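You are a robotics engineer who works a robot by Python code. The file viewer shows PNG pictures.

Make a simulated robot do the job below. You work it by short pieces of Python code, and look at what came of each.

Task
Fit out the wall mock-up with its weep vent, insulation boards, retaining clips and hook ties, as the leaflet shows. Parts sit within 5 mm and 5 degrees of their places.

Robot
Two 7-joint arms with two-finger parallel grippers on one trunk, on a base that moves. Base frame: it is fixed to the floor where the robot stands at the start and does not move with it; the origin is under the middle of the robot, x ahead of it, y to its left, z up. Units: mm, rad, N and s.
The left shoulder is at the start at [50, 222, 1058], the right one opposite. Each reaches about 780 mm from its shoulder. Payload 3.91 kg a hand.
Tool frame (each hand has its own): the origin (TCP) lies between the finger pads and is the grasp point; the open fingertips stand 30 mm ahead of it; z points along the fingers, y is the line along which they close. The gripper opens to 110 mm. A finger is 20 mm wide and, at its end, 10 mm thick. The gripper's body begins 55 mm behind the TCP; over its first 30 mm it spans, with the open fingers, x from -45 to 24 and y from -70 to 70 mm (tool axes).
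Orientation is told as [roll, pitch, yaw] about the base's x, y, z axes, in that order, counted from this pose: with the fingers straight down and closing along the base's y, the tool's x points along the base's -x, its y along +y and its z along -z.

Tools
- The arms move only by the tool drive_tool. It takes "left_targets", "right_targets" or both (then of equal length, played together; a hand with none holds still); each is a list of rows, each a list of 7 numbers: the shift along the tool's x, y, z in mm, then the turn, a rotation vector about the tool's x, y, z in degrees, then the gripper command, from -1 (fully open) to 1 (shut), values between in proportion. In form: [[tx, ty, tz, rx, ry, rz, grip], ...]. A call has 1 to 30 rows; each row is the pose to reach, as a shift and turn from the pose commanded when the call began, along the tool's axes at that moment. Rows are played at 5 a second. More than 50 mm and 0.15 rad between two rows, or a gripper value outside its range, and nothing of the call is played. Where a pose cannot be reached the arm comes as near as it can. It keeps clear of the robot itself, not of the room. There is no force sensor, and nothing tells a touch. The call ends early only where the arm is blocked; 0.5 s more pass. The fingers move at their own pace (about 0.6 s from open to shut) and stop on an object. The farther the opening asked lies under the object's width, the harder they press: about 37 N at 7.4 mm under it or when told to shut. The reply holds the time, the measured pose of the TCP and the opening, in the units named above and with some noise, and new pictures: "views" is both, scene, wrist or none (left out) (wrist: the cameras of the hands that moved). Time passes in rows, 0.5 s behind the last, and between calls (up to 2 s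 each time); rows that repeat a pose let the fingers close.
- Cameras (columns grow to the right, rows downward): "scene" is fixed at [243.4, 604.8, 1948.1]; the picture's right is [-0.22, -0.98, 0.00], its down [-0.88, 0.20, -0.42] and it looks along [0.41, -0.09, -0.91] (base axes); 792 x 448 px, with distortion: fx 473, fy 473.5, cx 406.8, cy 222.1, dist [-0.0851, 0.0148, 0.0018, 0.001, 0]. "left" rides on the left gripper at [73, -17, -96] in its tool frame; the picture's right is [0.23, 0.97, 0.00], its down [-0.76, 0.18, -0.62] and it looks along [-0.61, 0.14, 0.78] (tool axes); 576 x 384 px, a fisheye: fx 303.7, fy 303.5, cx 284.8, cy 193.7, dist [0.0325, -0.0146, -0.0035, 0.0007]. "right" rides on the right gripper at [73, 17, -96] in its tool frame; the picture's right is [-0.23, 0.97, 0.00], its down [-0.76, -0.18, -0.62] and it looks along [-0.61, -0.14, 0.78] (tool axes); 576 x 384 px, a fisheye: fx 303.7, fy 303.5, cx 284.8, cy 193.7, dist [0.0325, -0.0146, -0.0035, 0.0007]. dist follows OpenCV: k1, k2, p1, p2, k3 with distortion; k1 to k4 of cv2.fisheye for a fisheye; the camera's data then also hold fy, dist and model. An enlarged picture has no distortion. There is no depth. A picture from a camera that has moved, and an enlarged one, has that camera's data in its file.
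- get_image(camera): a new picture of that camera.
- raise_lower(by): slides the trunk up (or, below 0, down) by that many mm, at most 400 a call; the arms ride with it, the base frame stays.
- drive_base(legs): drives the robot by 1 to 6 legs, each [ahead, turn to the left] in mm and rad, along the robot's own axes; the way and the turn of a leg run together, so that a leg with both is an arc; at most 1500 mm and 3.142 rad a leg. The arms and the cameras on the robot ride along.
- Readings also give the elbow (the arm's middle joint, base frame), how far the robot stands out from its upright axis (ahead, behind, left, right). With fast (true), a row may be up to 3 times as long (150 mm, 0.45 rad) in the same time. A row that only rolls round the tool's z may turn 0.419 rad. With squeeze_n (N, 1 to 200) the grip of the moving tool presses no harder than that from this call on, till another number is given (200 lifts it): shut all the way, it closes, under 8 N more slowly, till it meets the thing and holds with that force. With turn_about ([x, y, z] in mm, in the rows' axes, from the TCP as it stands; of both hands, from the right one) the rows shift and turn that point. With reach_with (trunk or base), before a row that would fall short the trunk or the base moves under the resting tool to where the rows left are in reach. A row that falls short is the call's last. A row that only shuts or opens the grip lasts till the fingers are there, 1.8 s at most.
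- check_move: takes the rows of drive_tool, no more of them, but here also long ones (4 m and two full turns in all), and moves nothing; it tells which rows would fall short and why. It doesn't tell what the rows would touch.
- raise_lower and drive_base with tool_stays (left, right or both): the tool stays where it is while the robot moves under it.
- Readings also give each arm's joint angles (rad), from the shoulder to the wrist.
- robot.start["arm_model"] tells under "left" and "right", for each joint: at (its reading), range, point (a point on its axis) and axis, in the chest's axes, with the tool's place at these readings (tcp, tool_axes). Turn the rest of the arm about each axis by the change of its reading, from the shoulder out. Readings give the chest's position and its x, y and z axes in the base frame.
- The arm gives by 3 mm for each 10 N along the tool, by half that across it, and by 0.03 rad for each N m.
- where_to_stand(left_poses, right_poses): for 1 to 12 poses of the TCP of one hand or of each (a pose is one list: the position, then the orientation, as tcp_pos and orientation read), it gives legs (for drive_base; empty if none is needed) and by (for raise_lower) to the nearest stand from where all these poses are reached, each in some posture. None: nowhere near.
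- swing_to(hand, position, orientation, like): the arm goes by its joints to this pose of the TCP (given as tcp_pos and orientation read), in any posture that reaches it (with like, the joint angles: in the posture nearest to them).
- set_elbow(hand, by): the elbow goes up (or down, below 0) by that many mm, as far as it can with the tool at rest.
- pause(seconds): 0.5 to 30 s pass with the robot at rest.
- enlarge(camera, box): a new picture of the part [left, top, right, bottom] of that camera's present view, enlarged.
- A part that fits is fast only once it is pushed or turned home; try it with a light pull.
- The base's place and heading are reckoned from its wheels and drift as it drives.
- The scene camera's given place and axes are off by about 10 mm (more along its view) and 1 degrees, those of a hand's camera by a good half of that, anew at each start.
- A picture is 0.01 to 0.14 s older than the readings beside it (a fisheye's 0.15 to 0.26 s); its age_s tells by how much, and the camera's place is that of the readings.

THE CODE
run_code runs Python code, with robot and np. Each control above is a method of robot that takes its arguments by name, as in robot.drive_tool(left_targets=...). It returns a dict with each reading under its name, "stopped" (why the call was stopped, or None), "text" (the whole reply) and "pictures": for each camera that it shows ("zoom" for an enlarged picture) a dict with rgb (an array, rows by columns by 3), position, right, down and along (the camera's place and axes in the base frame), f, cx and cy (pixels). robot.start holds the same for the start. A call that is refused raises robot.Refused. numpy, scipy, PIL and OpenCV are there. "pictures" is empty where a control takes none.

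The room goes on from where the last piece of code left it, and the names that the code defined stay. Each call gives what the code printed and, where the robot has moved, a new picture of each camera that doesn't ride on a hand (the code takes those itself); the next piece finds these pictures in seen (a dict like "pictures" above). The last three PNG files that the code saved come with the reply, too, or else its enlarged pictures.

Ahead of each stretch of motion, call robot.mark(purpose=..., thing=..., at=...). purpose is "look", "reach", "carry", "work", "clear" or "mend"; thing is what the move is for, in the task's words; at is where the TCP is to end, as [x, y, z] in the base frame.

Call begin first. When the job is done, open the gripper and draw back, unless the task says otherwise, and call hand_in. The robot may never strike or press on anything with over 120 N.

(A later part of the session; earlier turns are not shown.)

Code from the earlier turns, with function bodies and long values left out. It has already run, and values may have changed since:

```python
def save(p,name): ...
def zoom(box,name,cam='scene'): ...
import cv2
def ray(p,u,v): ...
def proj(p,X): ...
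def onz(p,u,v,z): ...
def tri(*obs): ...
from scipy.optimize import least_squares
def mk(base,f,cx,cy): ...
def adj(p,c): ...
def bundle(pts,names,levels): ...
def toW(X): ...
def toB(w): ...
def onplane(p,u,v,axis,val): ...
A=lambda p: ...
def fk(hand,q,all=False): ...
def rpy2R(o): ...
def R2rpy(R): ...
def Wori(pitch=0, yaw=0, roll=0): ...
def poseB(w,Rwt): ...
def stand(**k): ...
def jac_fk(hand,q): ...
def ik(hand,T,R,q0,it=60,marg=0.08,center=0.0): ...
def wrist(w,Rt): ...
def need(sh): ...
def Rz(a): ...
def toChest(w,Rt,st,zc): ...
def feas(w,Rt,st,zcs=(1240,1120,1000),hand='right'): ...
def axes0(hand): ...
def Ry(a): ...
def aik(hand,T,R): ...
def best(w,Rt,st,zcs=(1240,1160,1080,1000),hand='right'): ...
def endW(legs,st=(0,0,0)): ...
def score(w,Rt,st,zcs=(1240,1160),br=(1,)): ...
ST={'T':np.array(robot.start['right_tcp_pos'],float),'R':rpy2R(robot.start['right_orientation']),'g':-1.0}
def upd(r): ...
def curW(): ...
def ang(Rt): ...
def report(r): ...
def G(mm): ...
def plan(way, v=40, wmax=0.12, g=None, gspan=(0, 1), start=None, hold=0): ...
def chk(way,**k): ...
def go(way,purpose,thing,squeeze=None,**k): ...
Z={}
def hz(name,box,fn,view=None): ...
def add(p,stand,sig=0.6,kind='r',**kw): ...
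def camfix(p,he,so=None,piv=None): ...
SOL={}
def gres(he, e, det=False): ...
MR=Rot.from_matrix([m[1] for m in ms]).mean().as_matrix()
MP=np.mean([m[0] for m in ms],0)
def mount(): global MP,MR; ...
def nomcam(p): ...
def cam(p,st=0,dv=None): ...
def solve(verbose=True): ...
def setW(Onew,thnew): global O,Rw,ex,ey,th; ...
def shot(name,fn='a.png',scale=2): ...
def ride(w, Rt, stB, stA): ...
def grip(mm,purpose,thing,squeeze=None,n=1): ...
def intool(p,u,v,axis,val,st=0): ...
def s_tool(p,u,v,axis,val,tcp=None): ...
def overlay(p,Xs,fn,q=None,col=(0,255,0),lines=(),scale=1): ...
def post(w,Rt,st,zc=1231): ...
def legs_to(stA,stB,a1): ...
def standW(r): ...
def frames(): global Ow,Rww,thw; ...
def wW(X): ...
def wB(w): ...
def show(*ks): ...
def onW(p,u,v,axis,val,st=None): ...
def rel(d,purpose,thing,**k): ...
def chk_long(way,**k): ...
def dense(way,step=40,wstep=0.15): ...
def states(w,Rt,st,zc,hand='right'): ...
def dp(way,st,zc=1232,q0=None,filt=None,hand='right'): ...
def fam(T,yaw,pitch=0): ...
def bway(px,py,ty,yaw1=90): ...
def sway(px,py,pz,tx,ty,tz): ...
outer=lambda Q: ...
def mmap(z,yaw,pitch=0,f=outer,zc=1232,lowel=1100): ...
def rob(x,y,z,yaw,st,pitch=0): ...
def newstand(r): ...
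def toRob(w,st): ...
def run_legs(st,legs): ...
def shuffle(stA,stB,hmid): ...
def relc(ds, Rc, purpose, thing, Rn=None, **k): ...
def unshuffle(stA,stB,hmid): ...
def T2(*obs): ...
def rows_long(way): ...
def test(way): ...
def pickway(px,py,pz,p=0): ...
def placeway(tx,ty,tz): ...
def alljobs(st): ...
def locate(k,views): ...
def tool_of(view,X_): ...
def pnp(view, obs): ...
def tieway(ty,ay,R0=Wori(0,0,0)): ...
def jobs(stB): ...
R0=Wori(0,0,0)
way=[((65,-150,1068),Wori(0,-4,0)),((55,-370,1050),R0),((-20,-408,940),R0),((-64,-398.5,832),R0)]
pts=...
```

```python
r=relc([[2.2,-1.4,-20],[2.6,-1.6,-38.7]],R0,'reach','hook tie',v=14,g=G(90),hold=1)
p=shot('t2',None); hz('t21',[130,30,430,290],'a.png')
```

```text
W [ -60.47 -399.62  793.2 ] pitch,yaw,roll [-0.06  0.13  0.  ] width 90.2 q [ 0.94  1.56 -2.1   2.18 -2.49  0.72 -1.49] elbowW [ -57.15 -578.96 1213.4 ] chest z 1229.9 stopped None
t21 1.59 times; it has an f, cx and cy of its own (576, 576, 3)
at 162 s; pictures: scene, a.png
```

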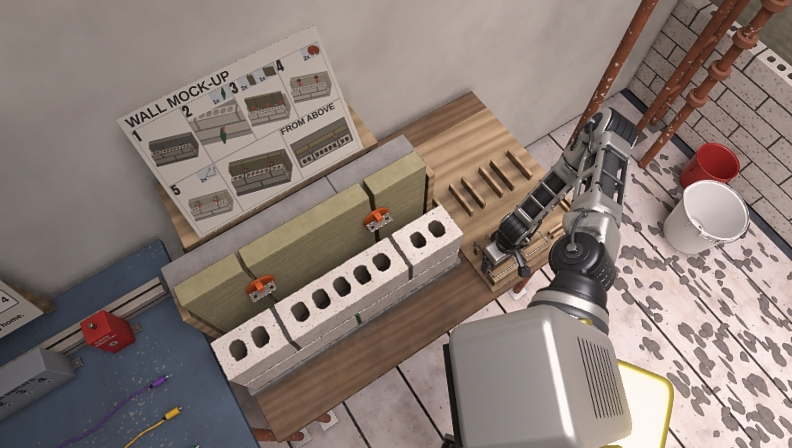

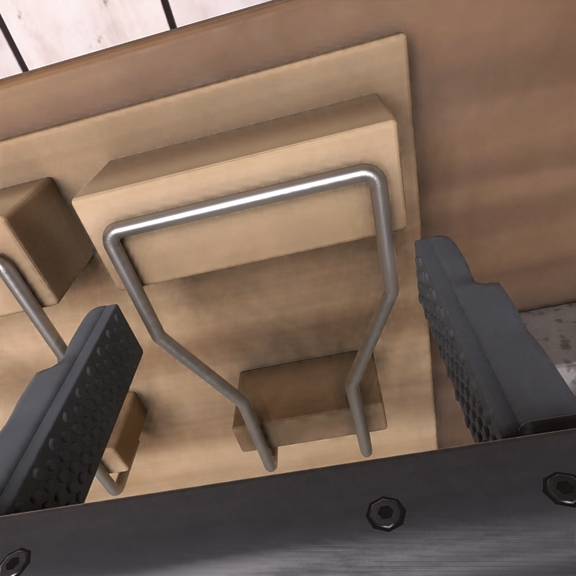

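```python
hz('t22',[130,130,250,250],'a.png'); hz('t23',[300,100,420,220],'b.png')
pts=dict(cR=(109,234),cL=(380,171),bR=(159,337),bL=(392,293),nR=(245,401),nL=(352,388),hR=(271,464),hL=(366,451))
TIE={'cR':(-93.5,-37.9),'cL':(-93.5,37.9),'bR':(-56.6,-37.9),'bL':(-56.6,37.9),'nR':(-21.5,-19.9),'nL':(-21.5,19.9),'hR':(15.05,-19.9),'hL':(15.05,19.9)}
def tiefit(z,pts,free=False):
    p=Z[z] if isinstance(z,str) else z
    q=cam(p,0); T,R=p['tcp']; rays={}
    for n,(u,v) in pts.items():
        o,d=ray(q,u,v); rays[n]=(R.T@(o-T),R.T@d/np.linalg.norm(d))
    def P(x,n):
        a=np.array([-(TIE[n][0]+62.5),TIE[n][1],0]); return cv2.Rodrigues(np.radians(x[3:6]))[0]@a+x[:3]
    def res(x):
        out=[]
        for n,(o,d) in rays.items():
            c=P(x,n)-o; out+=list((c-d*(c@d))/0.3)
        return np.r_[out,x[3:5]/(3 if free else 0.3)]
    s=least_squares(res,[0,0,27,0,0,0]); print('tie origin in tool',s.x[:3],'rot',s.x[3:],'cost',round(s.cost,1),'hooks',P(s.x,'hR'),P(s.x,'hL')); return s.x
tiefit('t11',dict(cR=(80,191),cL=(432,106),bR=(142,339),bL=(454,272),nR=(257,435),nL=(404,409),hR=(292,531),hL=(424,509)))
tiefit('t21',pts)
for n,(u,v) in dict(fR1=(116,305),fR2=(143,351),fL1=(416,241),fL2=(419,296)).items(): print(n,intool(Z['t21'],u,v,1,-45.1 if 'R' in n else 45.1))
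```

```text
t22 4.24 times; it has an f, cx and cy of its own (576, 576, 3)
t23 4.31 times; it has an f, cx and cy of its own (576, 576, 3)
tie origin in tool [-2.74 -1.78 64.65] rot [ 0.01 -0.1   0.11] cost 3.5 hooks [-80.26 -21.82  64.51] [-80.33  17.98  64.52]
tie origin in tool [ 0.75  0.03 29.6 ] rot [-0.37  0.28  0.39] cost 15.1 hooks [-76.66 -20.4   30.12] [-76.93  19.39  29.86]
fR1 [ 10.98 -45.1   27.41]
fR2 [ -7.96 -45.1   28.26]
fL1 [13.08 45.1  23.44]
fL2 [-6.73 45.1  26.72]
at 162 s; pictures: a.png, b.png
```

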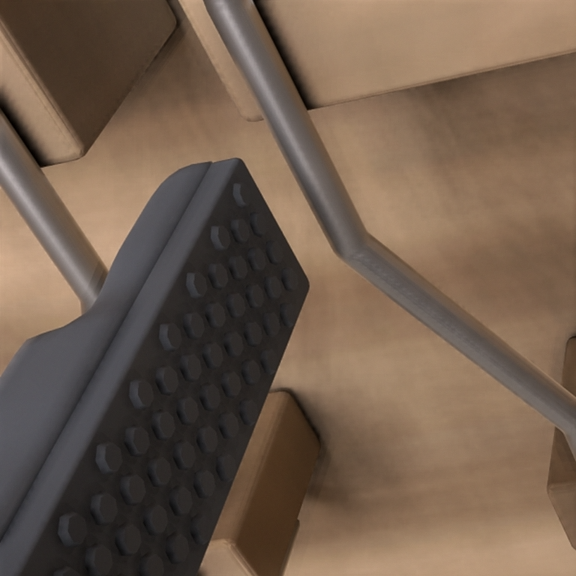

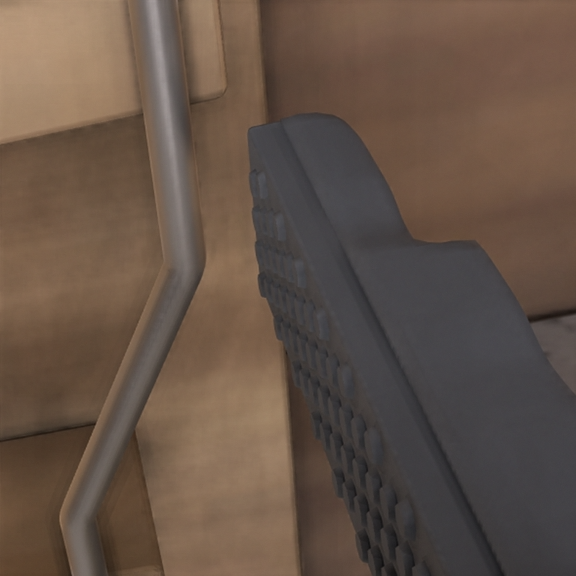

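```python
p=shot('t3',None); hz('t31',[170,50,380,260],'a.png')
rr=robot.get_image(camera='right'); print({k_:v for k_,v in rr.items() if k_ not in('pictures',)})
```

```text
t31 2.45 times; it has an f, cx and cy of its own (576, 576, 3)
{'stopped': None, 'text': 'taken', 'taken': ''}
at 162 s; pictures: a.png
```

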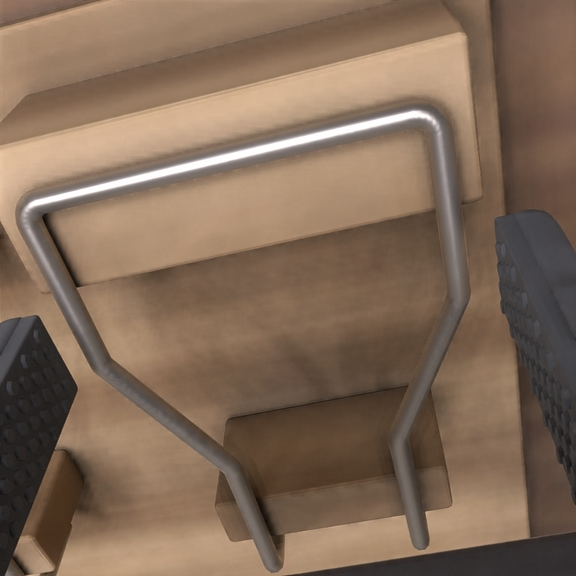

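```python
x3=tiefit('t31',dict(cR=(22,206),cL=(436,113),bR=(101,366),bL=(458,299),nR=(231,466),nL=(399,445),hR=(273,562),hL=(421,541)))
x3=tiefit('t31',dict(cR=(22,206),cL=(436,113),bR=(101,366),bL=(458,299),nR=(231,466),nL=(399,445),hR=(273,562),hL=(421,541)),free=True)
for yy in (45.1,46.1,47):
  print(yy,[intool(Z['t31'],u,v,1,s*yy).round(1) for (u,v,s) in [(38,316,-1),(77,389,-1),(496,218,1)]])
print(SOL['he'])
print(Z['t31']['position'],ST['T'],Z['t31'].get('age_s'))
```

```text
tie origin in tool [ 0.92 -0.4  29.26] rot [-0.54  0.17  0.18] cost 14.2 hooks [-76.57 -20.54  29.68] [-76.69  19.26  29.31]
tie origin in tool [ 1.2  -0.57 28.72] rot [-1.91  0.45 -0.11] cost 8.1 hooks [-76.38 -20.31  29.99] [-76.31  19.47  28.66]
45.1 [array([ 10.6, -45.1,  28.2]), array([ -8. , -45.1,  27.7]), array([12.8, 45.1, 24.2])]
46.1 [array([  9.7, -46.1,  29.9]), array([ -9.2, -46.1,  29.4]), array([ 9.4, 46.1, 30.7])]
47 [array([  8.9, -47. ,  31.5]), array([-10.2, -47. ,  31. ]), array([ 6.4, 47. , 36.6])]
[ 8.62 -2.88 -5.02 -0.25  0.43  0.24]
[526.5 239.2 889.8] [601.1 247.3 793.2] 0.21
at 162 s; pictures: none, as the robot has not moved
```

```python
robot.mark(purpose='reach',thing='hook tie',at=[float(x) for x in ST['T']+[0,0,-4.5]])
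g0=ST['g']
rows=[[0.3,-0.2,3,0,0,0,g0],[0.5,-0.3,4.6,0,0,0,g0],[0.5,-0.3,4.6,0,0,0,g0],[0.5,-0.3,4.6,0,0,0,1],[0.5,-0.3,4.6,0,0,0,1]]
r=robot.drive_tool(right_targets=rows,squeeze_n=30); ST['g']=1; upd(r); report(r)
p=shot('t4',None); hz('t41',[170,50,380,260],'a.png')
```

```text
W [ -61.72 -401.42  787.9 ] pitch,yaw,roll [-0.06  0.13  0.  ] width 79.9 q [ 0.93  1.55 -2.1   2.16 -2.5   0.71 -1.48] elbowW [ -58.47 -577.87 1205.8 ] chest z 1229.9 stopped None
t41 2.45 times; it has an f, cx and cy of its own (576, 576, 3)
at 164 s; pictures: scene, a.png
```

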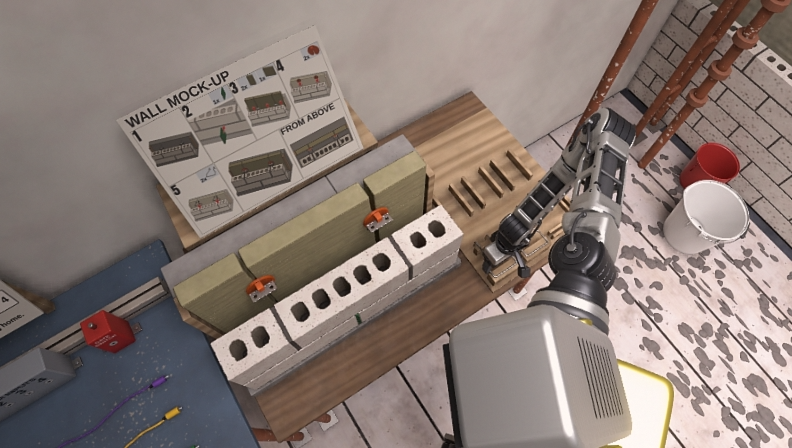

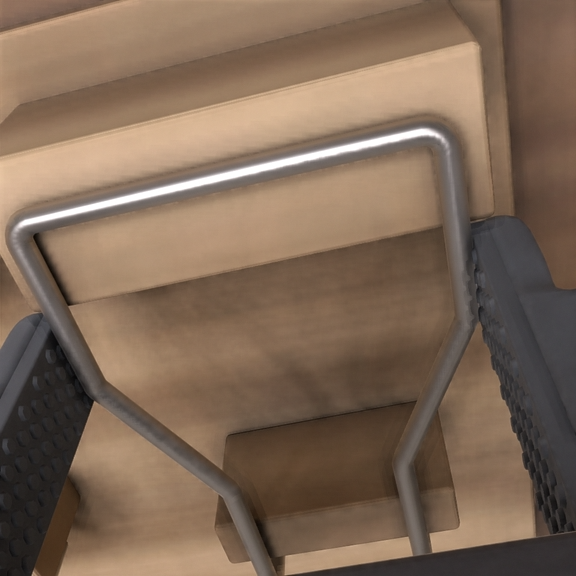

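```python
x4=tiefit('t41',dict(cR=(14,226),cL=(446,131),bR=(97,390),bL=(467,320),nR=(231,489),nL=(403,466)))
w,_=curW()
way=[((w[0],w[1],835),R0),((-25,-410,935),R0),((50,-385,1052),R0),((40,-200,1064),R0),((38,60,1062),R0),((44,151.8,1040),R0)]
rows=chk(way,v=42,hold=2)
for p_,R_ in ST['path']: print(p_)
```

```text
tie origin in tool [ 0.29  0.42 22.78] rot [-0.17  0.01  0.52] cost 4.7 hooks [-77.07 -20.19  22.86] [-77.44  19.61  22.74]
24 rows: every row is in reach
[ -61.72 -401.42  802.96]
[ -61.7  -401.43  836.84]
[ -52.72 -404.54  876.9 ]
[ -35.32 -408.96  914.19]
[ -16.56 -409.52  951.05]
[   5.42 -406.1   985.96]
[  28.75 -399.88 1019.59]
[  49.92 -385.9  1051.52]
[  47.77 -345.29 1058.32]
[  45.01 -304.07 1061.16]
[  42.49 -262.78 1062.9 ]
[  40.55 -221.43 1063.85]
[  39.73 -180.03 1063.99]
[  39.22 -138.63 1063.91]
[  38.78  -97.22 1063.74]
[  38.44  -55.82 1063.46]
[  38.19  -14.41 1063.07]
[  38.04   26.99 1062.53]
[  38.08   68.38 1061.58]
[  40.24  108.85 1053.48]
[  42.89  139.28 1043.94]
[  44.   151.8 1040. ]
at 164 s; pictures: scene
```

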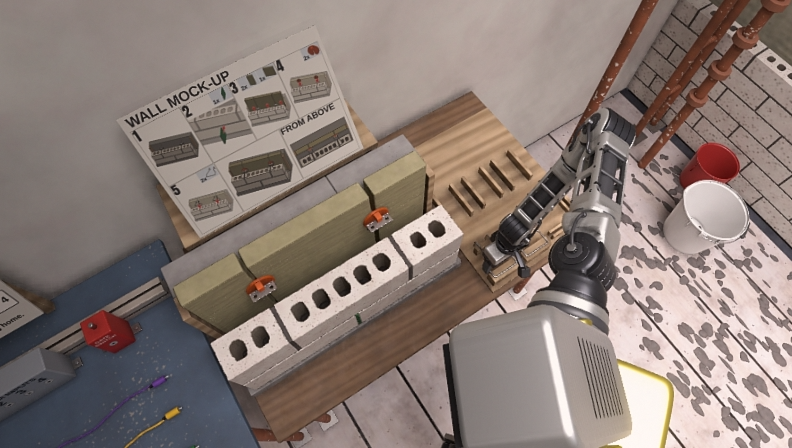

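```python
r=go(way,'carry','hook tie',v=42,hold=2)
p=shot('t5','a.png'); hz('t51',[170,50,380,260],'b.png')
```

```text
W [  44.55  153.78 1041.3 ] pitch,yaw,roll [ 0.11 -0.33 -0.06] width 79.6 q [ 1.51 -0.13 -1.39  0.7  -1.76  1.64 -1.73] elbowW [ -24.38 -131.36 1214.6 ] chest z 1231.1 stopped None
t51 2.45 times; it has an f, cx and cy of its own (576, 576, 3)
at 169 s; pictures: scene, a.png, b.png
```

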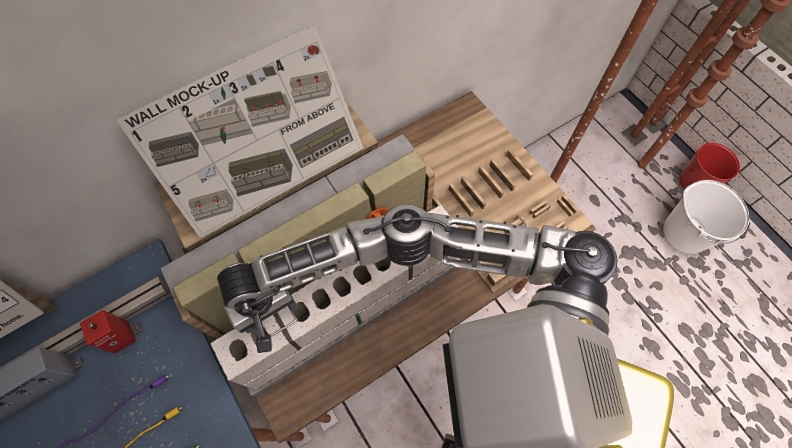

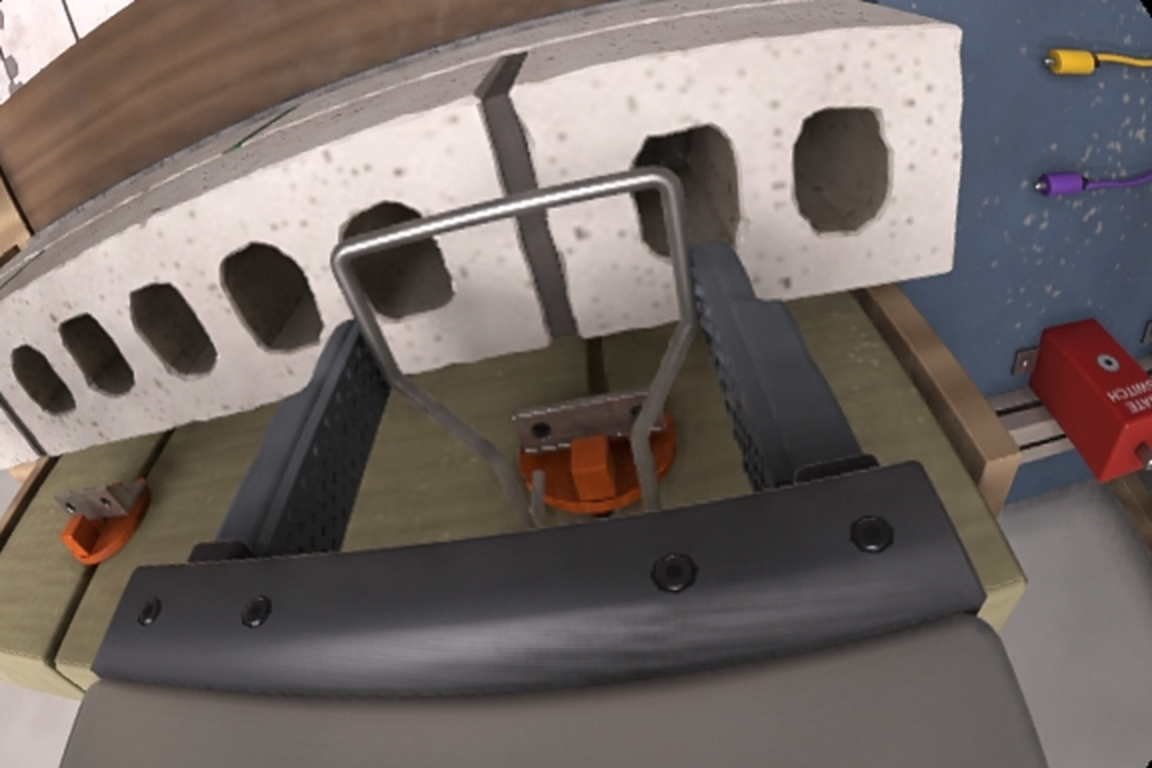

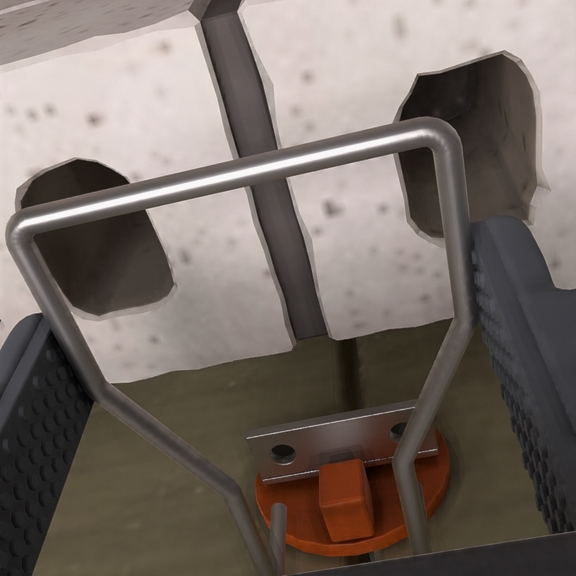

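```python
p=shot('t6',None); hz('t61',[245,180,345,275],'a.png'); hz('t62',[15,225,85,295],'b.png'); hz('t63',[380,0,500,150],'c.png')
```

```text
t61 5.59 times; it has an f, cx and cy of its own (576, 576, 3)
t62 3.77 times; it has an f, cx and cy of its own (576, 576, 3)
t63 2.48 times; it has an f, cx and cy of its own (576, 576, 3)
at 169 s; pictures: a.png, b.png, c.png
```

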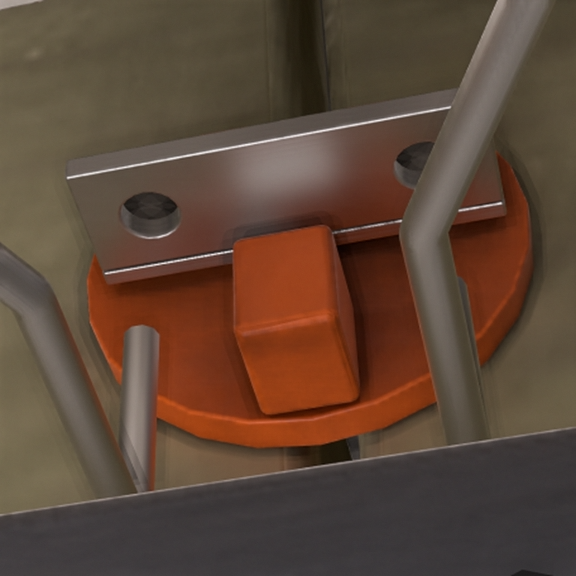

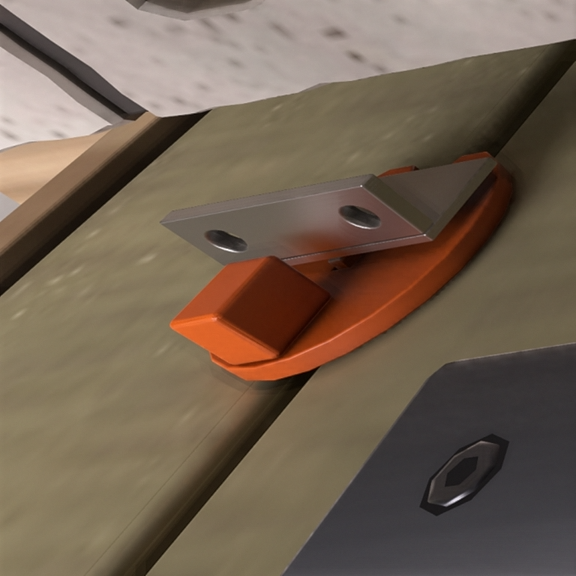

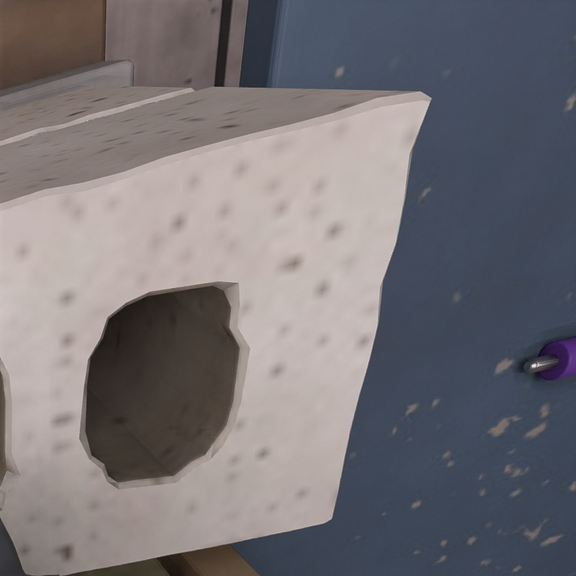

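```python
ob=[('t61','aLh_r',149.5,215),('t61','aL_br',108,284),('t61',(119,122.5,961.2),68,177),('t61',(140.5,181.1,961.2),506,216),('t62','aRh_r',226,241),('t62','aRh_l',360,216),('t63','brickFL',431,98),('t63','brickBL',332,520)]
wt,Rt=pnp('t6',ob)
for xx in (-76,-77.2,-78.5,-80): print(xx,intool(Z['t61'],141,335,0,xx),intool(Z['t61'],450,286,0,xx), intool(Z['t61'],136,480,0,xx))
def onWp(z,u,v,val,wt,Rt,axis=2):
    p=Z[z]; o=intool(p,u,v,2,0); e=intool(p,u,v,2,100); o=wt+Rt@o; d=wt+Rt@e-o; return o+d*(val-o[axis])/d[axis]
for z_,lst in (('t51',[(17,190),(75,159),(105,165),(150,215),(174,288),(160,303),(105,317),(80,310),(45,265)]),('t51',[(418,75),(503,53),(528,80),(536,170),(528,222),(435,240),(408,222),(396,130)])):
    print([onWp(z_,u,v,960.4,wt,Rt)[:2].round(1).tolist() for u,v in lst])
print('hole R',onWp('t61',149.5,215,961.2,wt,Rt))
x5=tiefit('t51',dict(cR=(14,226),cL=(446,131),bR=(97,390),bL=(467,320),nR=(231,489),nL=(403,466)))
```

```text
TCP by picture [  44.4   153.25 1041.75] [ 0.07 -0.33 -0.13] minus reading [-0.15 -0.53  0.45 -0.07  0.05 -0.01] cost 5.3
-76 [-76.   -20.19  50.13] [-76.    19.15  49.68] [-76.   -20.04  27.34]
-77.2 [-77.2  -20.54  51.3 ] [-77.2   19.1   50.84] [-77.2  -20.39  28.33]
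-78.5 [-78.5  -20.93  52.56] [-78.5   19.05  52.1 ] [-78.5  -20.78  29.4 ]
-80 [-80.   -21.38  54.02] [-80.    18.99  53.56] [-80.   -21.23  30.63]
[[25.2, 89.2], [21.3, 106.8], [24.4, 113.3], [39.4, 119.2], [61.1, 117.7], [64.7, 112.2], [65.4, 95.4], [61.6, 89.6], [46.3, 86.5]]
[[21.5, 191.4], [21.3, 210.7], [28.5, 215.8], [50.6, 216.5], [64.2, 213.8], [63.6, 189.6], [56.9, 183.5], [32.7, 184.4]]
hole R [127.97 130.63 961.2 ]
tie origin in tool [ 0.19 -1.   22.99] rot [-0.17  0.03  0.54] cost 4.7 hooks [-77.17 -21.62  23.09] [-77.54  18.18  22.97]
at 169 s; pictures: none, as the robot has not moved
```

```python
for z in ('t41','t51','t61'):
    T,R=Z[z]['tcp']; print(z,R.T@(np.array(Z[z]['position'])-T), R.T@np.array(Z[z]['along']),R.T@np.array(Z[z]['right']),Z[z]['f'],Z[z]['cx'],Z[z]['cy'])
    q=cam(Z[z],0); print('   ',R.T@(q['position']-T),R.T@q['along'])
```

```text
t41 [ 73.48  17.26 -95.63] [-0.61 -0.14  0.78] [-0.23  0.97 -0.  ] 743.1 316.8 400.4
    [ 76.28  26.56 -97.87] [-0.61 -0.14  0.78]
t51 [ 73.08  14.49 -95.36] [-0.61 -0.14  0.78] [-0.23  0.97 -0.  ] 743.1 316.8 400.4
    [ 76.08  25.18 -97.74] [-0.61 -0.14  0.78]
t61 [ 73.08  14.49 -95.36] [-0.61 -0.14  0.78] [-0.23  0.97 -0.  ] 1696.4 227.9 91.5
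    [ 76.08  25.18 -97.74] [-0.61 -0.14  0.78]
at 169 s; pictures: none, as the robot has not moved
```

```python
def toolray(p,u,v):
    if isinstance(p,str): p=Z[p]
    Rh=MR@cv2.Rodrigues(np.radians(SOL['he'][3:]))[0]; Ph=MP+MR@SOL['he'][:3]
    l=np.stack([p['right'],p['down'],p['along']])@ray(p,u,v)[1]; return Ph,Rh@l/np.linalg.norm(l)
def intool(p,u,v,axis,val):
    o,d=toolray(p,u,v); return o+d*(val-o[axis])/d[axis]
def tiefit(z,pts,free=False):
    rays={n:toolray(z,u,v) for n,(u,v) in pts.items()}
    def P(x,n):
        a=np.array([-(TIE[n][0]+62.5),TIE[n][1],0]); return cv2.Rodrigues(np.radians(x[3:6]))[0]@a+x[:3]
    def res(x):
        out=[]
        for n,(o,d) in rays.items():
            c=P(x,n)-o; out+=list((c-d*(c@d))/0.3)
        return np.r_[out,x[3:5]/(3 if free else 0.3)]
    s=least_squares(res,[0,0,27,0,0,0]); print('tie origin in tool',s.x[:3],'rot',s.x[3:],'cost',round(s.cost,1),'hooks',P(s.x,'hR'),P(s.x,'hL')); return s.x
x5=tiefit('t51',dict(cR=(14,226),cL=(446,131),bR=(97,390),bL=(467,320),nR=(231,489),nL=(403,466)))
for xx in (-76,-77.2,-78.5): print(xx,intool('t61',141,335,0,xx),intool('t61',450,286,0,xx), intool('t61',136,480,0,xx))
print('hole R in tool',intool('t61',149.5,215,2,wt[2]-961.2), 'W',onWp('t61',149.5,215,961.2,wt,Rt))
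for z_,lst in (('t51',[(17,190),(75,159),(105,165),(150,215),(174,288),(160,303),(105,317),(80,310),(45,265)]),('t51',[(418,75),(503,53),(528,80),(536,170),(528,222),(435,240),(408,222),(396,130)])):
    print([onWp(z_,u,v,960.4,wt,Rt)[:2].round(1).tolist() for u,v in lst])
for hk in [(-77.2,-19.6,51),(-77.4,20.1,51)]: print(wt+Rt@np.array(hk))
```

```text
tie origin in tool [-0.11  0.08 22.73] rot [-0.16  0.03  0.49] cost 4.7 hooks [-77.48 -20.48  22.83] [-77.83  19.31  22.71]
-76 [-76.   -18.97  49.56] [-76.    20.28  49.14] [-76.   -18.81  26.82]
-77.2 [-77.2  -19.33  50.72] [-77.2   20.23  50.3 ] [-77.2  -19.17  27.8 ]
-78.5 [-78.5  -19.71  51.99] [-78.5   20.18  51.56] [-78.5  -19.55  28.87]
hole R in tool [-84.03 -20.87  80.55] W [128.53 131.67 961.2 ]
[[25.7, 90.2], [21.7, 107.7], [24.8, 114.3], [39.8, 120.2], [61.6, 118.7], [65.2, 113.2], [65.9, 96.4], [62.1, 90.5], [46.7, 87.4]]
[[21.9, 192.4], [21.7, 211.8], [28.9, 216.9], [51.0, 217.6], [64.6, 214.9], [64.0, 190.7], [57.3, 184.5], [33.1, 185.4]]
[121.54 133.09 990.89]
[121.97 172.79 990.8 ]
at 169 s; pictures: none, as the robot has not moved
```

```python
R1=Wori(0,0.75,0)
r=relc([[5,-1.6,-12],[6.2,-2.0,-24.5]],R0,'carry','hook tie',Rn=R1,v=10,hold=2)
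p=shot('t7',None); hz('t71',[245,180,345,275],'a.png'); hz('t72',[160,40,400,280],'b.png')
```

```text
W [  52.28  151.66 1016.3 ] pitch,yaw,roll [-0.06  0.71 -0.06] width 79.6 q [ 1.47 -0.13 -1.41  0.67 -1.77  1.6  -1.78] elbowW [ -22.05 -129.2  1202.4 ] chest z 1231.1 stopped None
t71 5.59 times; it has an f, cx and cy of its own (576, 576, 3)
t72 2.09 times; it has an f, cx and cy of its own (576, 576, 3)
at 170 s; pictures: scene, a.png, b.png
```

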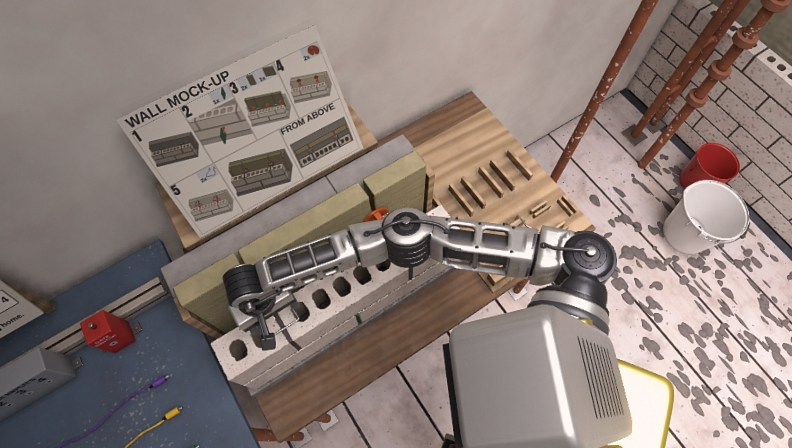

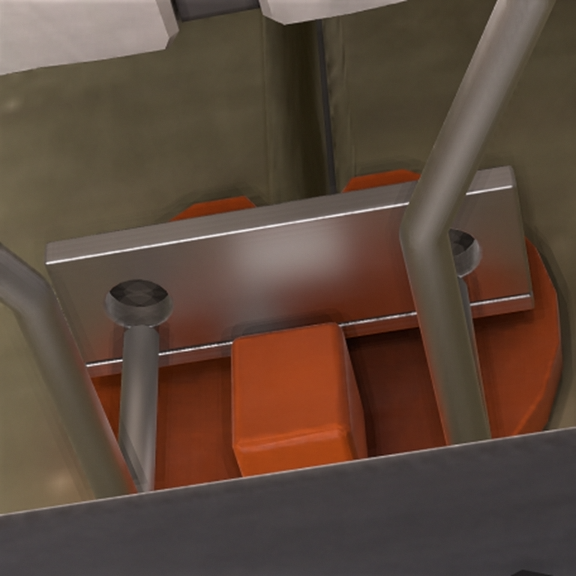

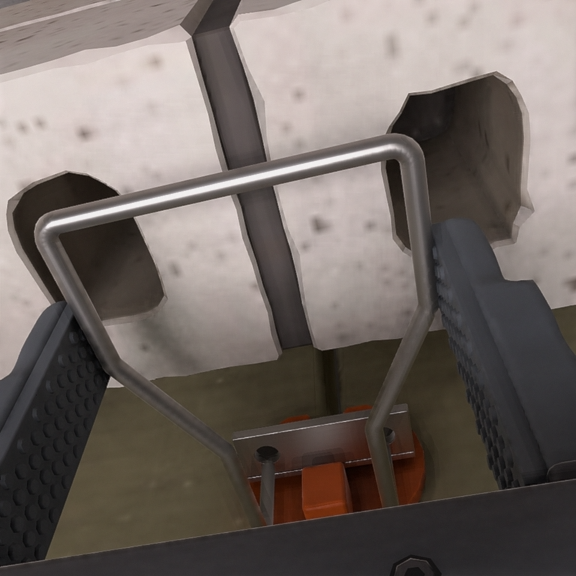

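```python
ob=[('t71','aLh_r',137,304),('t71',(119,122.5,961.2),47,264),('t71',(119,181.0,961.2),514,185),('t71',(140.5,181.1,961.2),534,308),('t72',(21.9,192.4,960.4),409,94),('t72',(64.6,214.9,960.4),515,243),('t72',(61.6,118.7,960.4),167,297)]
wt,Rt=pnp('t7',ob); zz=wt[2]-961.2
print('holeR',intool('t71',137,304,2,zz),'holeL edge',intool('t71',481,251,2,zz))
for hk in [(-78,-19.6,51),(-78.2,20.0,51),(10,-40,30),(-10,-40,30),(-10,40,30)]: print(wt+Rt@np.array(hk))
```

```text
TCP by picture [  52.48  149.97 1016.22] [-0.03  0.98 -0.12] minus reading [ 0.2  -1.69 -0.08 -0.06 -0.02  0.28] cost 10.4
holeR [-75.94 -19.7   55.02] holeL edge [-76.84  24.71  55.02]
[130.77 131.6  965.21]
[130.29 171.2  965.13]
[ 43.15 109.74 986.31]
[ 63.14 110.08 986.29]
[ 61.77 190.07 986.13]
at 170 s; pictures: none, as the robot has not moved
```

```python
r=relc([[-1.7,0.3,-2.5],[-1.8,0.4,-12],[-1.8,0.4,-28.5]],R1,'carry','hook tie',v=6,hold=2)
p=shot('t8',None); hz('t81',[245,180,345,275],'a.png'); hz('t82',[140,40,420,280],'b.png')
```

```text
W [ 50.54 151.2  993.9 ] pitch,yaw,roll [ 0.17  0.59 -0.  ] width 79.6 q [ 1.43 -0.14 -1.43  0.64 -1.79  1.56 -1.79] elbowW [ -29.39 -125.31 1193.8 ] chest z 1230.7 stopped None
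t81 5.59 times; it has an f, cx and cy of its own (576, 576, 3)
t82 1.75 times; it has an f, cx and cy of its own (576, 576, 3)
at 172 s; pictures: scene, a.png, b.png
```

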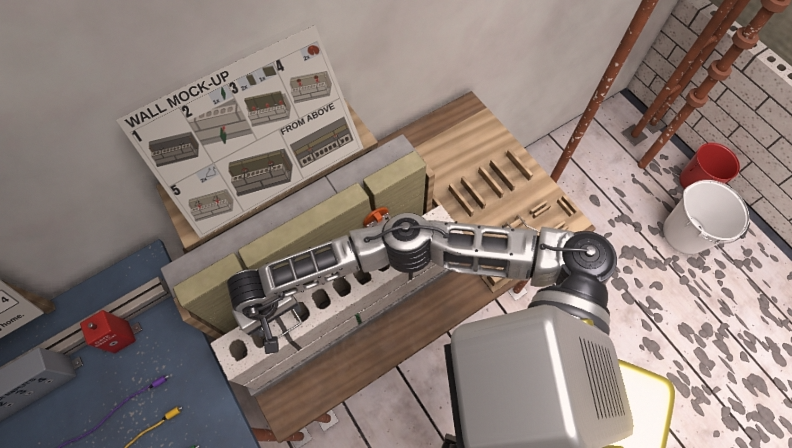

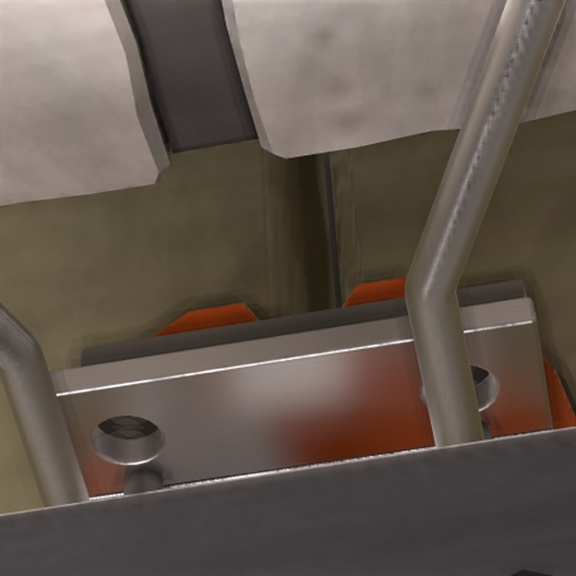

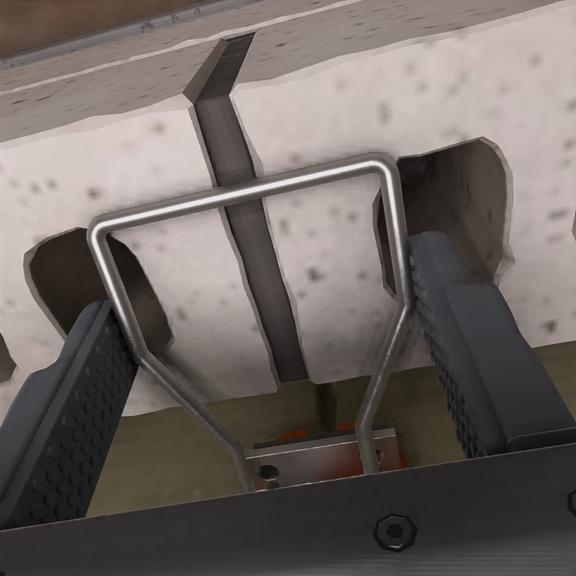

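```python
p=shot('t9',None); hz('t91',[245,180,345,275],'a.png'); hz('t92',[170,50,380,260],'b.png'); hz('t93',[250,225,300,275],'c.png')
```

```text
t91 5.59 times; it has an f, cx and cy of its own (576, 576, 3)
t92 2.45 times; it has an f, cx and cy of its own (576, 576, 3)
t93 7.08 times; it has an f, cx and cy of its own (576, 576, 3)
at 172 s; pictures: a.png, b.png, c.png
```

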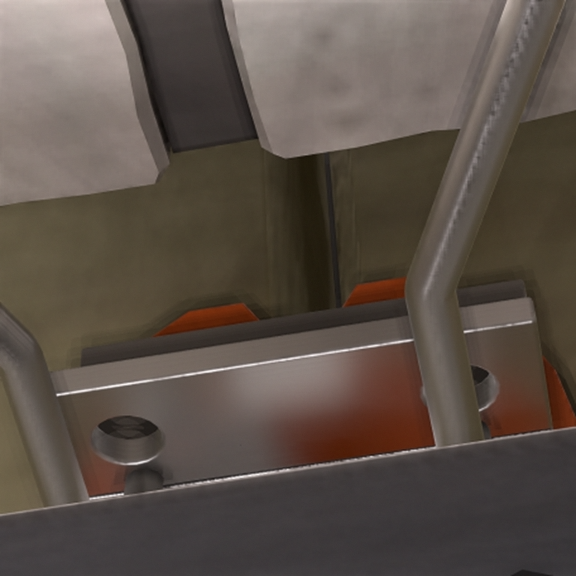

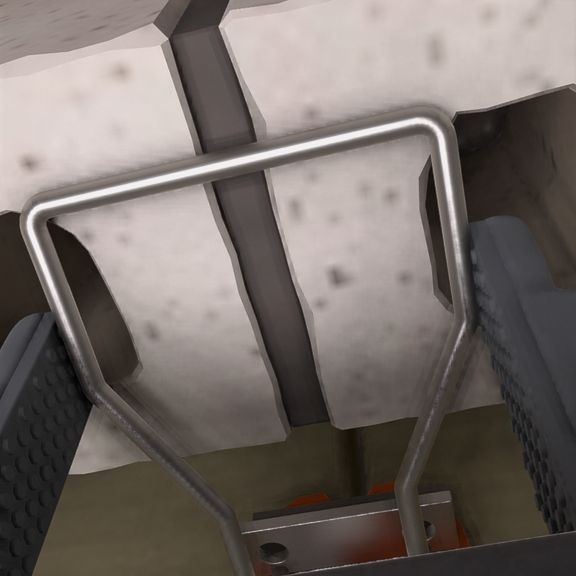

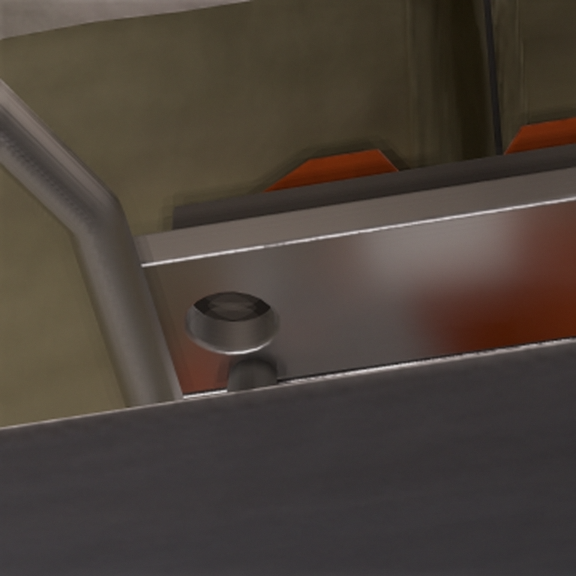

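```python
def tiefit2(z,pts):
    rays={n:toolray(z,u,v) for n,(u,v) in pts.items()}
    def P(x,a): return cv2.Rodrigues(np.radians(x[3:6]))[0]@np.array(a,float)+x[:3]
    A_=lambda n:[-(TIE[n][0]+62.5),TIE[n][1],0]
    def res(x):
        out=[]
        for n,(o,d) in rays.items():
            c=P(x,A_(n))-o; out+=list((c-d*(c@d))/0.3)
        return np.r_[out,x[3]/0.7,x[4]/30]
    s=least_squares(res,[0,0,23,0,0,0]); x=s.x; print('tie origin in tool',x[:3],'rot',x[3:],'cost',round(s.cost,1)); return x,(lambda a:P(x,a))
x9,P9=tiefit2('t92',dict(cR=(30,208),cL=(440,115),bR=(98,392),bL=(466,322),nR=(225,516),nL=(405,489)))
print('loop',P9([31,0,0]),'hook top',P9([-78.5,-19.9,0]),'tip',P9([-78.5,-19.9,28.5]))
ob=[('t91','aLh_r',128,440),('t91',(119,181.0,961.2),533,321),('t92',(21.9,192.4,960.4),457,111),('t92',(61.6,118.7,960.4),141,371),('t92','jLl',222,24),('t92','jLr',165,40)]
wt,Rt=pnp('t9',ob); zz=wt[2]-961.2
print('hole',intool('t93',231,323,2,zz),'tip front edge',intool('t93',251,357,2,zz-0.3),intool('t93',251,357,2,zz-1.5))
print('loop W',wt+Rt@P9([31,0,0]),'tip W',wt+Rt@P9([-78.5,-19.9,28.5]))
```

```text
tie origin in tool [ 0.15  0.06 23.57] rot [ -0.26 -14.13   0.41] cost 7.3
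loop [30.21  0.29 31.14] hook top [-75.84 -20.45   4.51] tip [-82.8  -20.35  32.15]
TCP by picture [ 51.71 151.21 994.06] [0.27 0.42 0.03] minus reading [ 1.17  0.01  0.16  0.03 -0.1  -0.17] cost 8.7
hole [-75.93 -20.11  32.86] tip front edge [-80.82 -19.46  32.56] [-79.38 -19.04  31.36]
loop W [ 21.64 151.3  962.77] tip W [134.81 131.49 962.29]
at 172 s; pictures: none, as the robot has not moved
```

```python
r=relc([[0,0,7],[-2.5,0,9],[-6.2,0.1,9]],R1,'mend','hook tie',v=5,hold=2)
p=shot('t10',None); hz('t101',[245,180,345,275],'a.png'); hz('t102',[170,50,380,260],'b.png'); hz('t103',[250,225,300,275],'c.png')
```

```text
W [ 41.9  150.99 996.3 ] pitch,yaw,roll [-0.06  0.71  0.06] width 79.6 q [ 1.43 -0.12 -1.43  0.71 -1.78  1.57 -1.75] elbowW [ -24.14 -129.12 1191.8 ] chest z 1230.4 stopped None
t101 5.59 times; it has an f, cx and cy of its own (576, 576, 3)
t102 2.45 times; it has an f, cx and cy of its own (576, 576, 3)
t103 7.08 times; it has an f, cx and cy of its own (576, 576, 3)
at 174 s; pictures: scene, a.png, b.png, c.png
```

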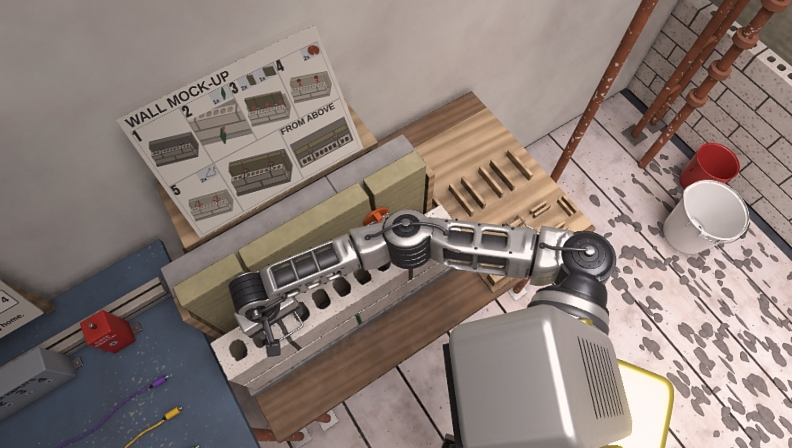

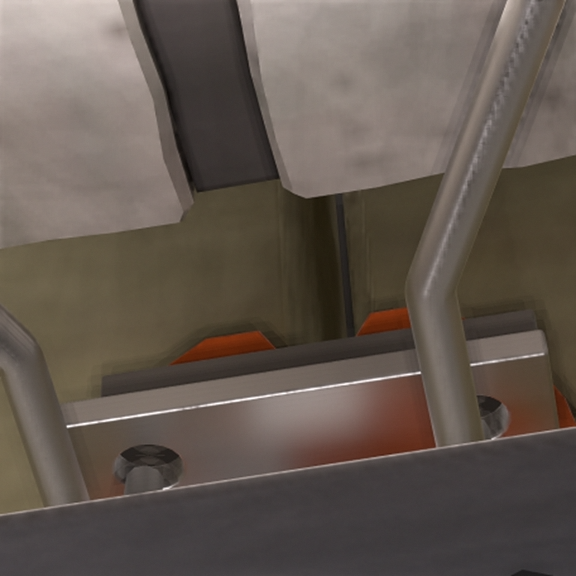

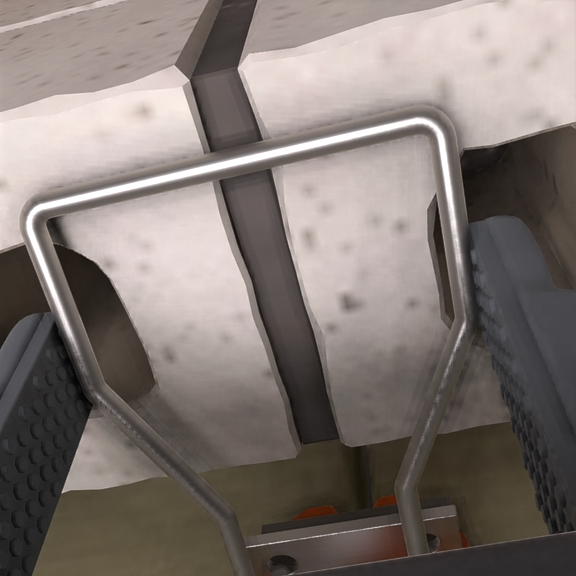

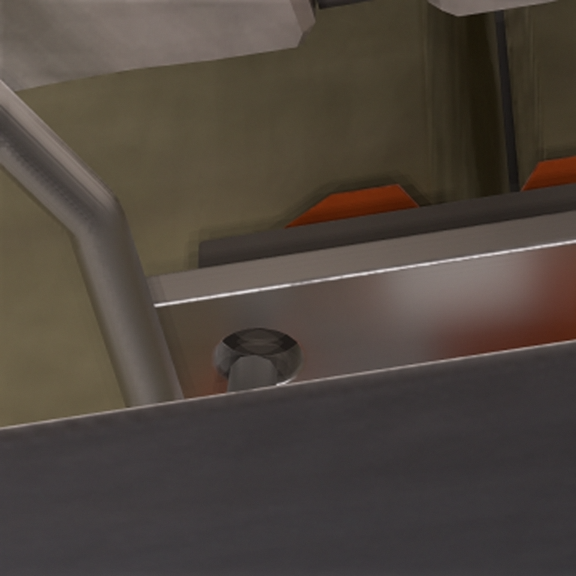

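```python
ob=[('t101','aLh_r',148.5,469),('t101',(119,181.0,961.2),547,354),('t102',(21.9,192.4,960.4),464,149),('t102',(61.6,118.7,960.4),160,388),('t102','jLl',238,67),('t102','jLr',189,78)]
wt,Rt=pnp('t10',ob); zz=wt[2]-961.2
print('hole',intool('t103',257.5,358,2,zz),'holeL edge',intool('t101',510,417,2,zz), 'tips',P9([-78.5,-19.9,29.3]),P9([-78.5,19.9,29.3]))
for dz in (-1,1): print(dz,intool('t103',257.5,358,2,zz+dz))
```

```text
TCP by picture [ 44.47 150.29 996.16] [-0.06  0.52  0.02] minus reading [ 2.57 -0.7  -0.14 -0.04 -0.   -0.19] cost 15.3
hole [-84.02 -19.73  34.96] holeL edge [-84.99  24.61  34.96] tips [-83.   -20.34  32.93] [-83.26  19.46  32.72]
-1 [-82.82 -19.39  33.96]
1 [-85.22 -20.08  35.96]
at 174 s; pictures: none, as the robot has not moved
```

```python
r=relc([[0.4,0.3,-2.5],[1.2,0.4,-5],[3.2,0.5,-7.5],[4.8,0.5,-9.8],[5.5,0.5,-12]],R1,'mend','hook tie',v=2.2,hold=2)
p=shot('t11v',None); hz('t111',[245,180,345,275],'a.png'); hz('t112',[170,50,380,260],'b.png')
```

```text
W [ 48.48 150.74 986.3 ] pitch,yaw,roll [-0.23  0.76  0.11] width 79.6 q [ 1.42 -0.14 -1.43  0.65 -1.78  1.54 -1.78] elbowW [ -26.42 -126.22 1188.6 ] chest z 1230.4 stopped None
t111 5.59 times; it has an f, cx and cy of its own (576, 576, 3)
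t112 2.45 times; it has an f, cx and cy of its own (576, 576, 3)
at 176 s; pictures: scene, a.png, b.png
```

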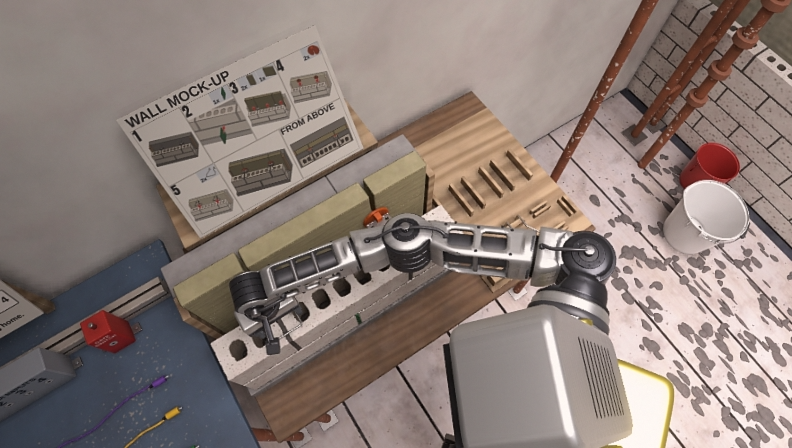

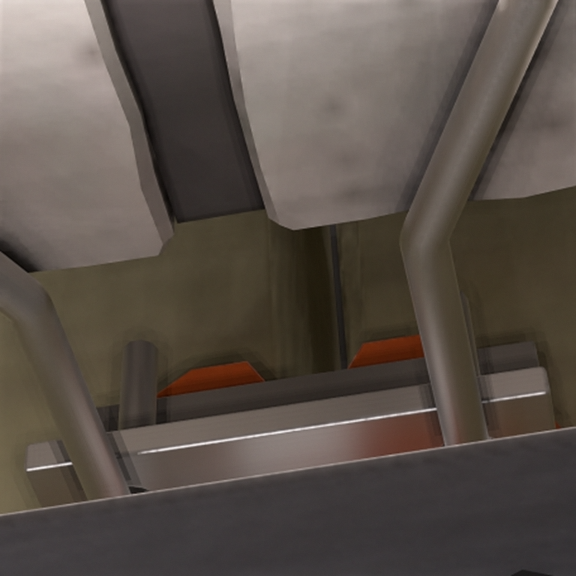

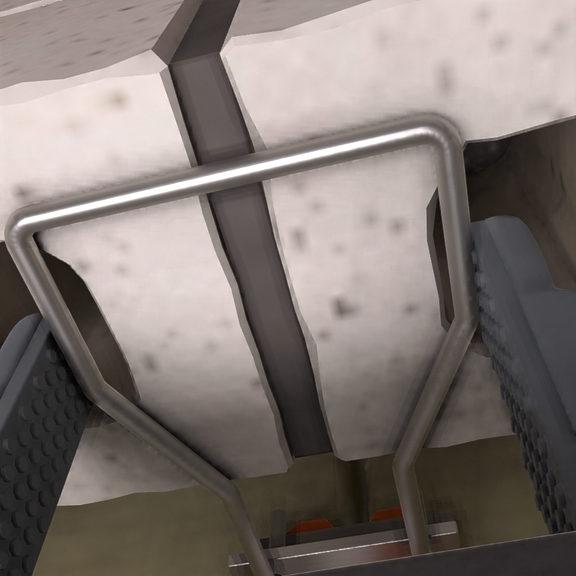

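```python
x11,P11=tiefit2('t112',dict(cR=(15,224),cL=(446,129),bR=(97,391),bL=(467,321),nR=(231,492),nL=(403,468)))
ob=[('t111',(119,122.5,961.2),27,471),('t111',(119,181.0,961.2),551,392),('t112',(21.9,192.4,960.4),466,143),('t112','jLl',221,51),('t112','jLr',167,64)]
wt,Rt=pnp('t11v',ob)
for a in ([31,-37.9,0],[31,37.9,0],[-78.5,-19.9,0],[-78.5,19.9,0]): print(wt+Rt@P11(a))
```

```text
tie origin in tool [-0.02  0.09 22.55] rot [-0.38 -1.04  0.42] cost 3.8
TCP by picture [ 49.86 151.06 986.  ] [-0.2   0.64  0.07] minus reading [ 1.38  0.31 -0.3  -0.04 -0.03 -0.13] cost 7.8
[ 18.95 113.17 962.7 ]
[ 18.67 188.96 963.3 ]
[128.37 131.57 964.44]
[128.22 171.36 964.76]
at 176 s; pictures: none, as the robot has not moved
```

```python
r=grip(88,'clear','hook tie')
p=shot('t12v',None); hz('t122',[150,40,400,270],'a.png')
ty=-509.3
w,_=curW()
way=[((w[0],w[1],1012),R1),((48,110,1042),R0),((50,-150,1050),R0),((50,-385,1045),R0),((-15,-480,940),R0),((-62.5,ty,832),R0)]
rows=chk(way,v=45,g=G(92),gspan=(0.3,0.9),hold=2)
for p_,R_ in ST['path']: print(p_)
```

```text
W [ 49.51 149.76 985.  ] pitch,yaw,roll [-0.23  0.71  0.11] width 87.7 q [ 1.41 -0.13 -1.44  0.65 -1.78  1.54 -1.78] elbowW [ -25.62 -128.19 1187.6 ] chest z 1230.4 stopped None
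t122 1.99 times; it has an f, cx and cy of its own (576, 576, 3)
23 rows: every row is in reach
[  49.51  149.76 1001.21]
[  48.73  134.71 1031.73]
[  48.03   92.53 1043.37]
[  48.33   48.05 1046.03]
[  48.79    3.54 1047.82]
[  49.28  -41.   1048.99]
[  49.71  -85.55 1049.67]
[  49.97 -130.1  1049.97]
[  50.   -174.66 1049.95]
[  50.   -219.21 1049.63]
[  50.   -263.76 1049.  ]
[  50.   -308.31 1048.03]
[  50.   -352.84 1046.57]
[  48.67 -396.95 1042.46]
[  32.96 -430.35 1018.3 ]
[  12.69 -454.57  986.94]
[  -8.05 -474.06  952.68]
[ -27.09 -489.88  915.67]
[ -44.56 -501.98  876.53]
[ -57.37 -507.9   845.14]
[ -62.5 -509.3  832. ]
at 176 s; pictures: scene, a.png
```

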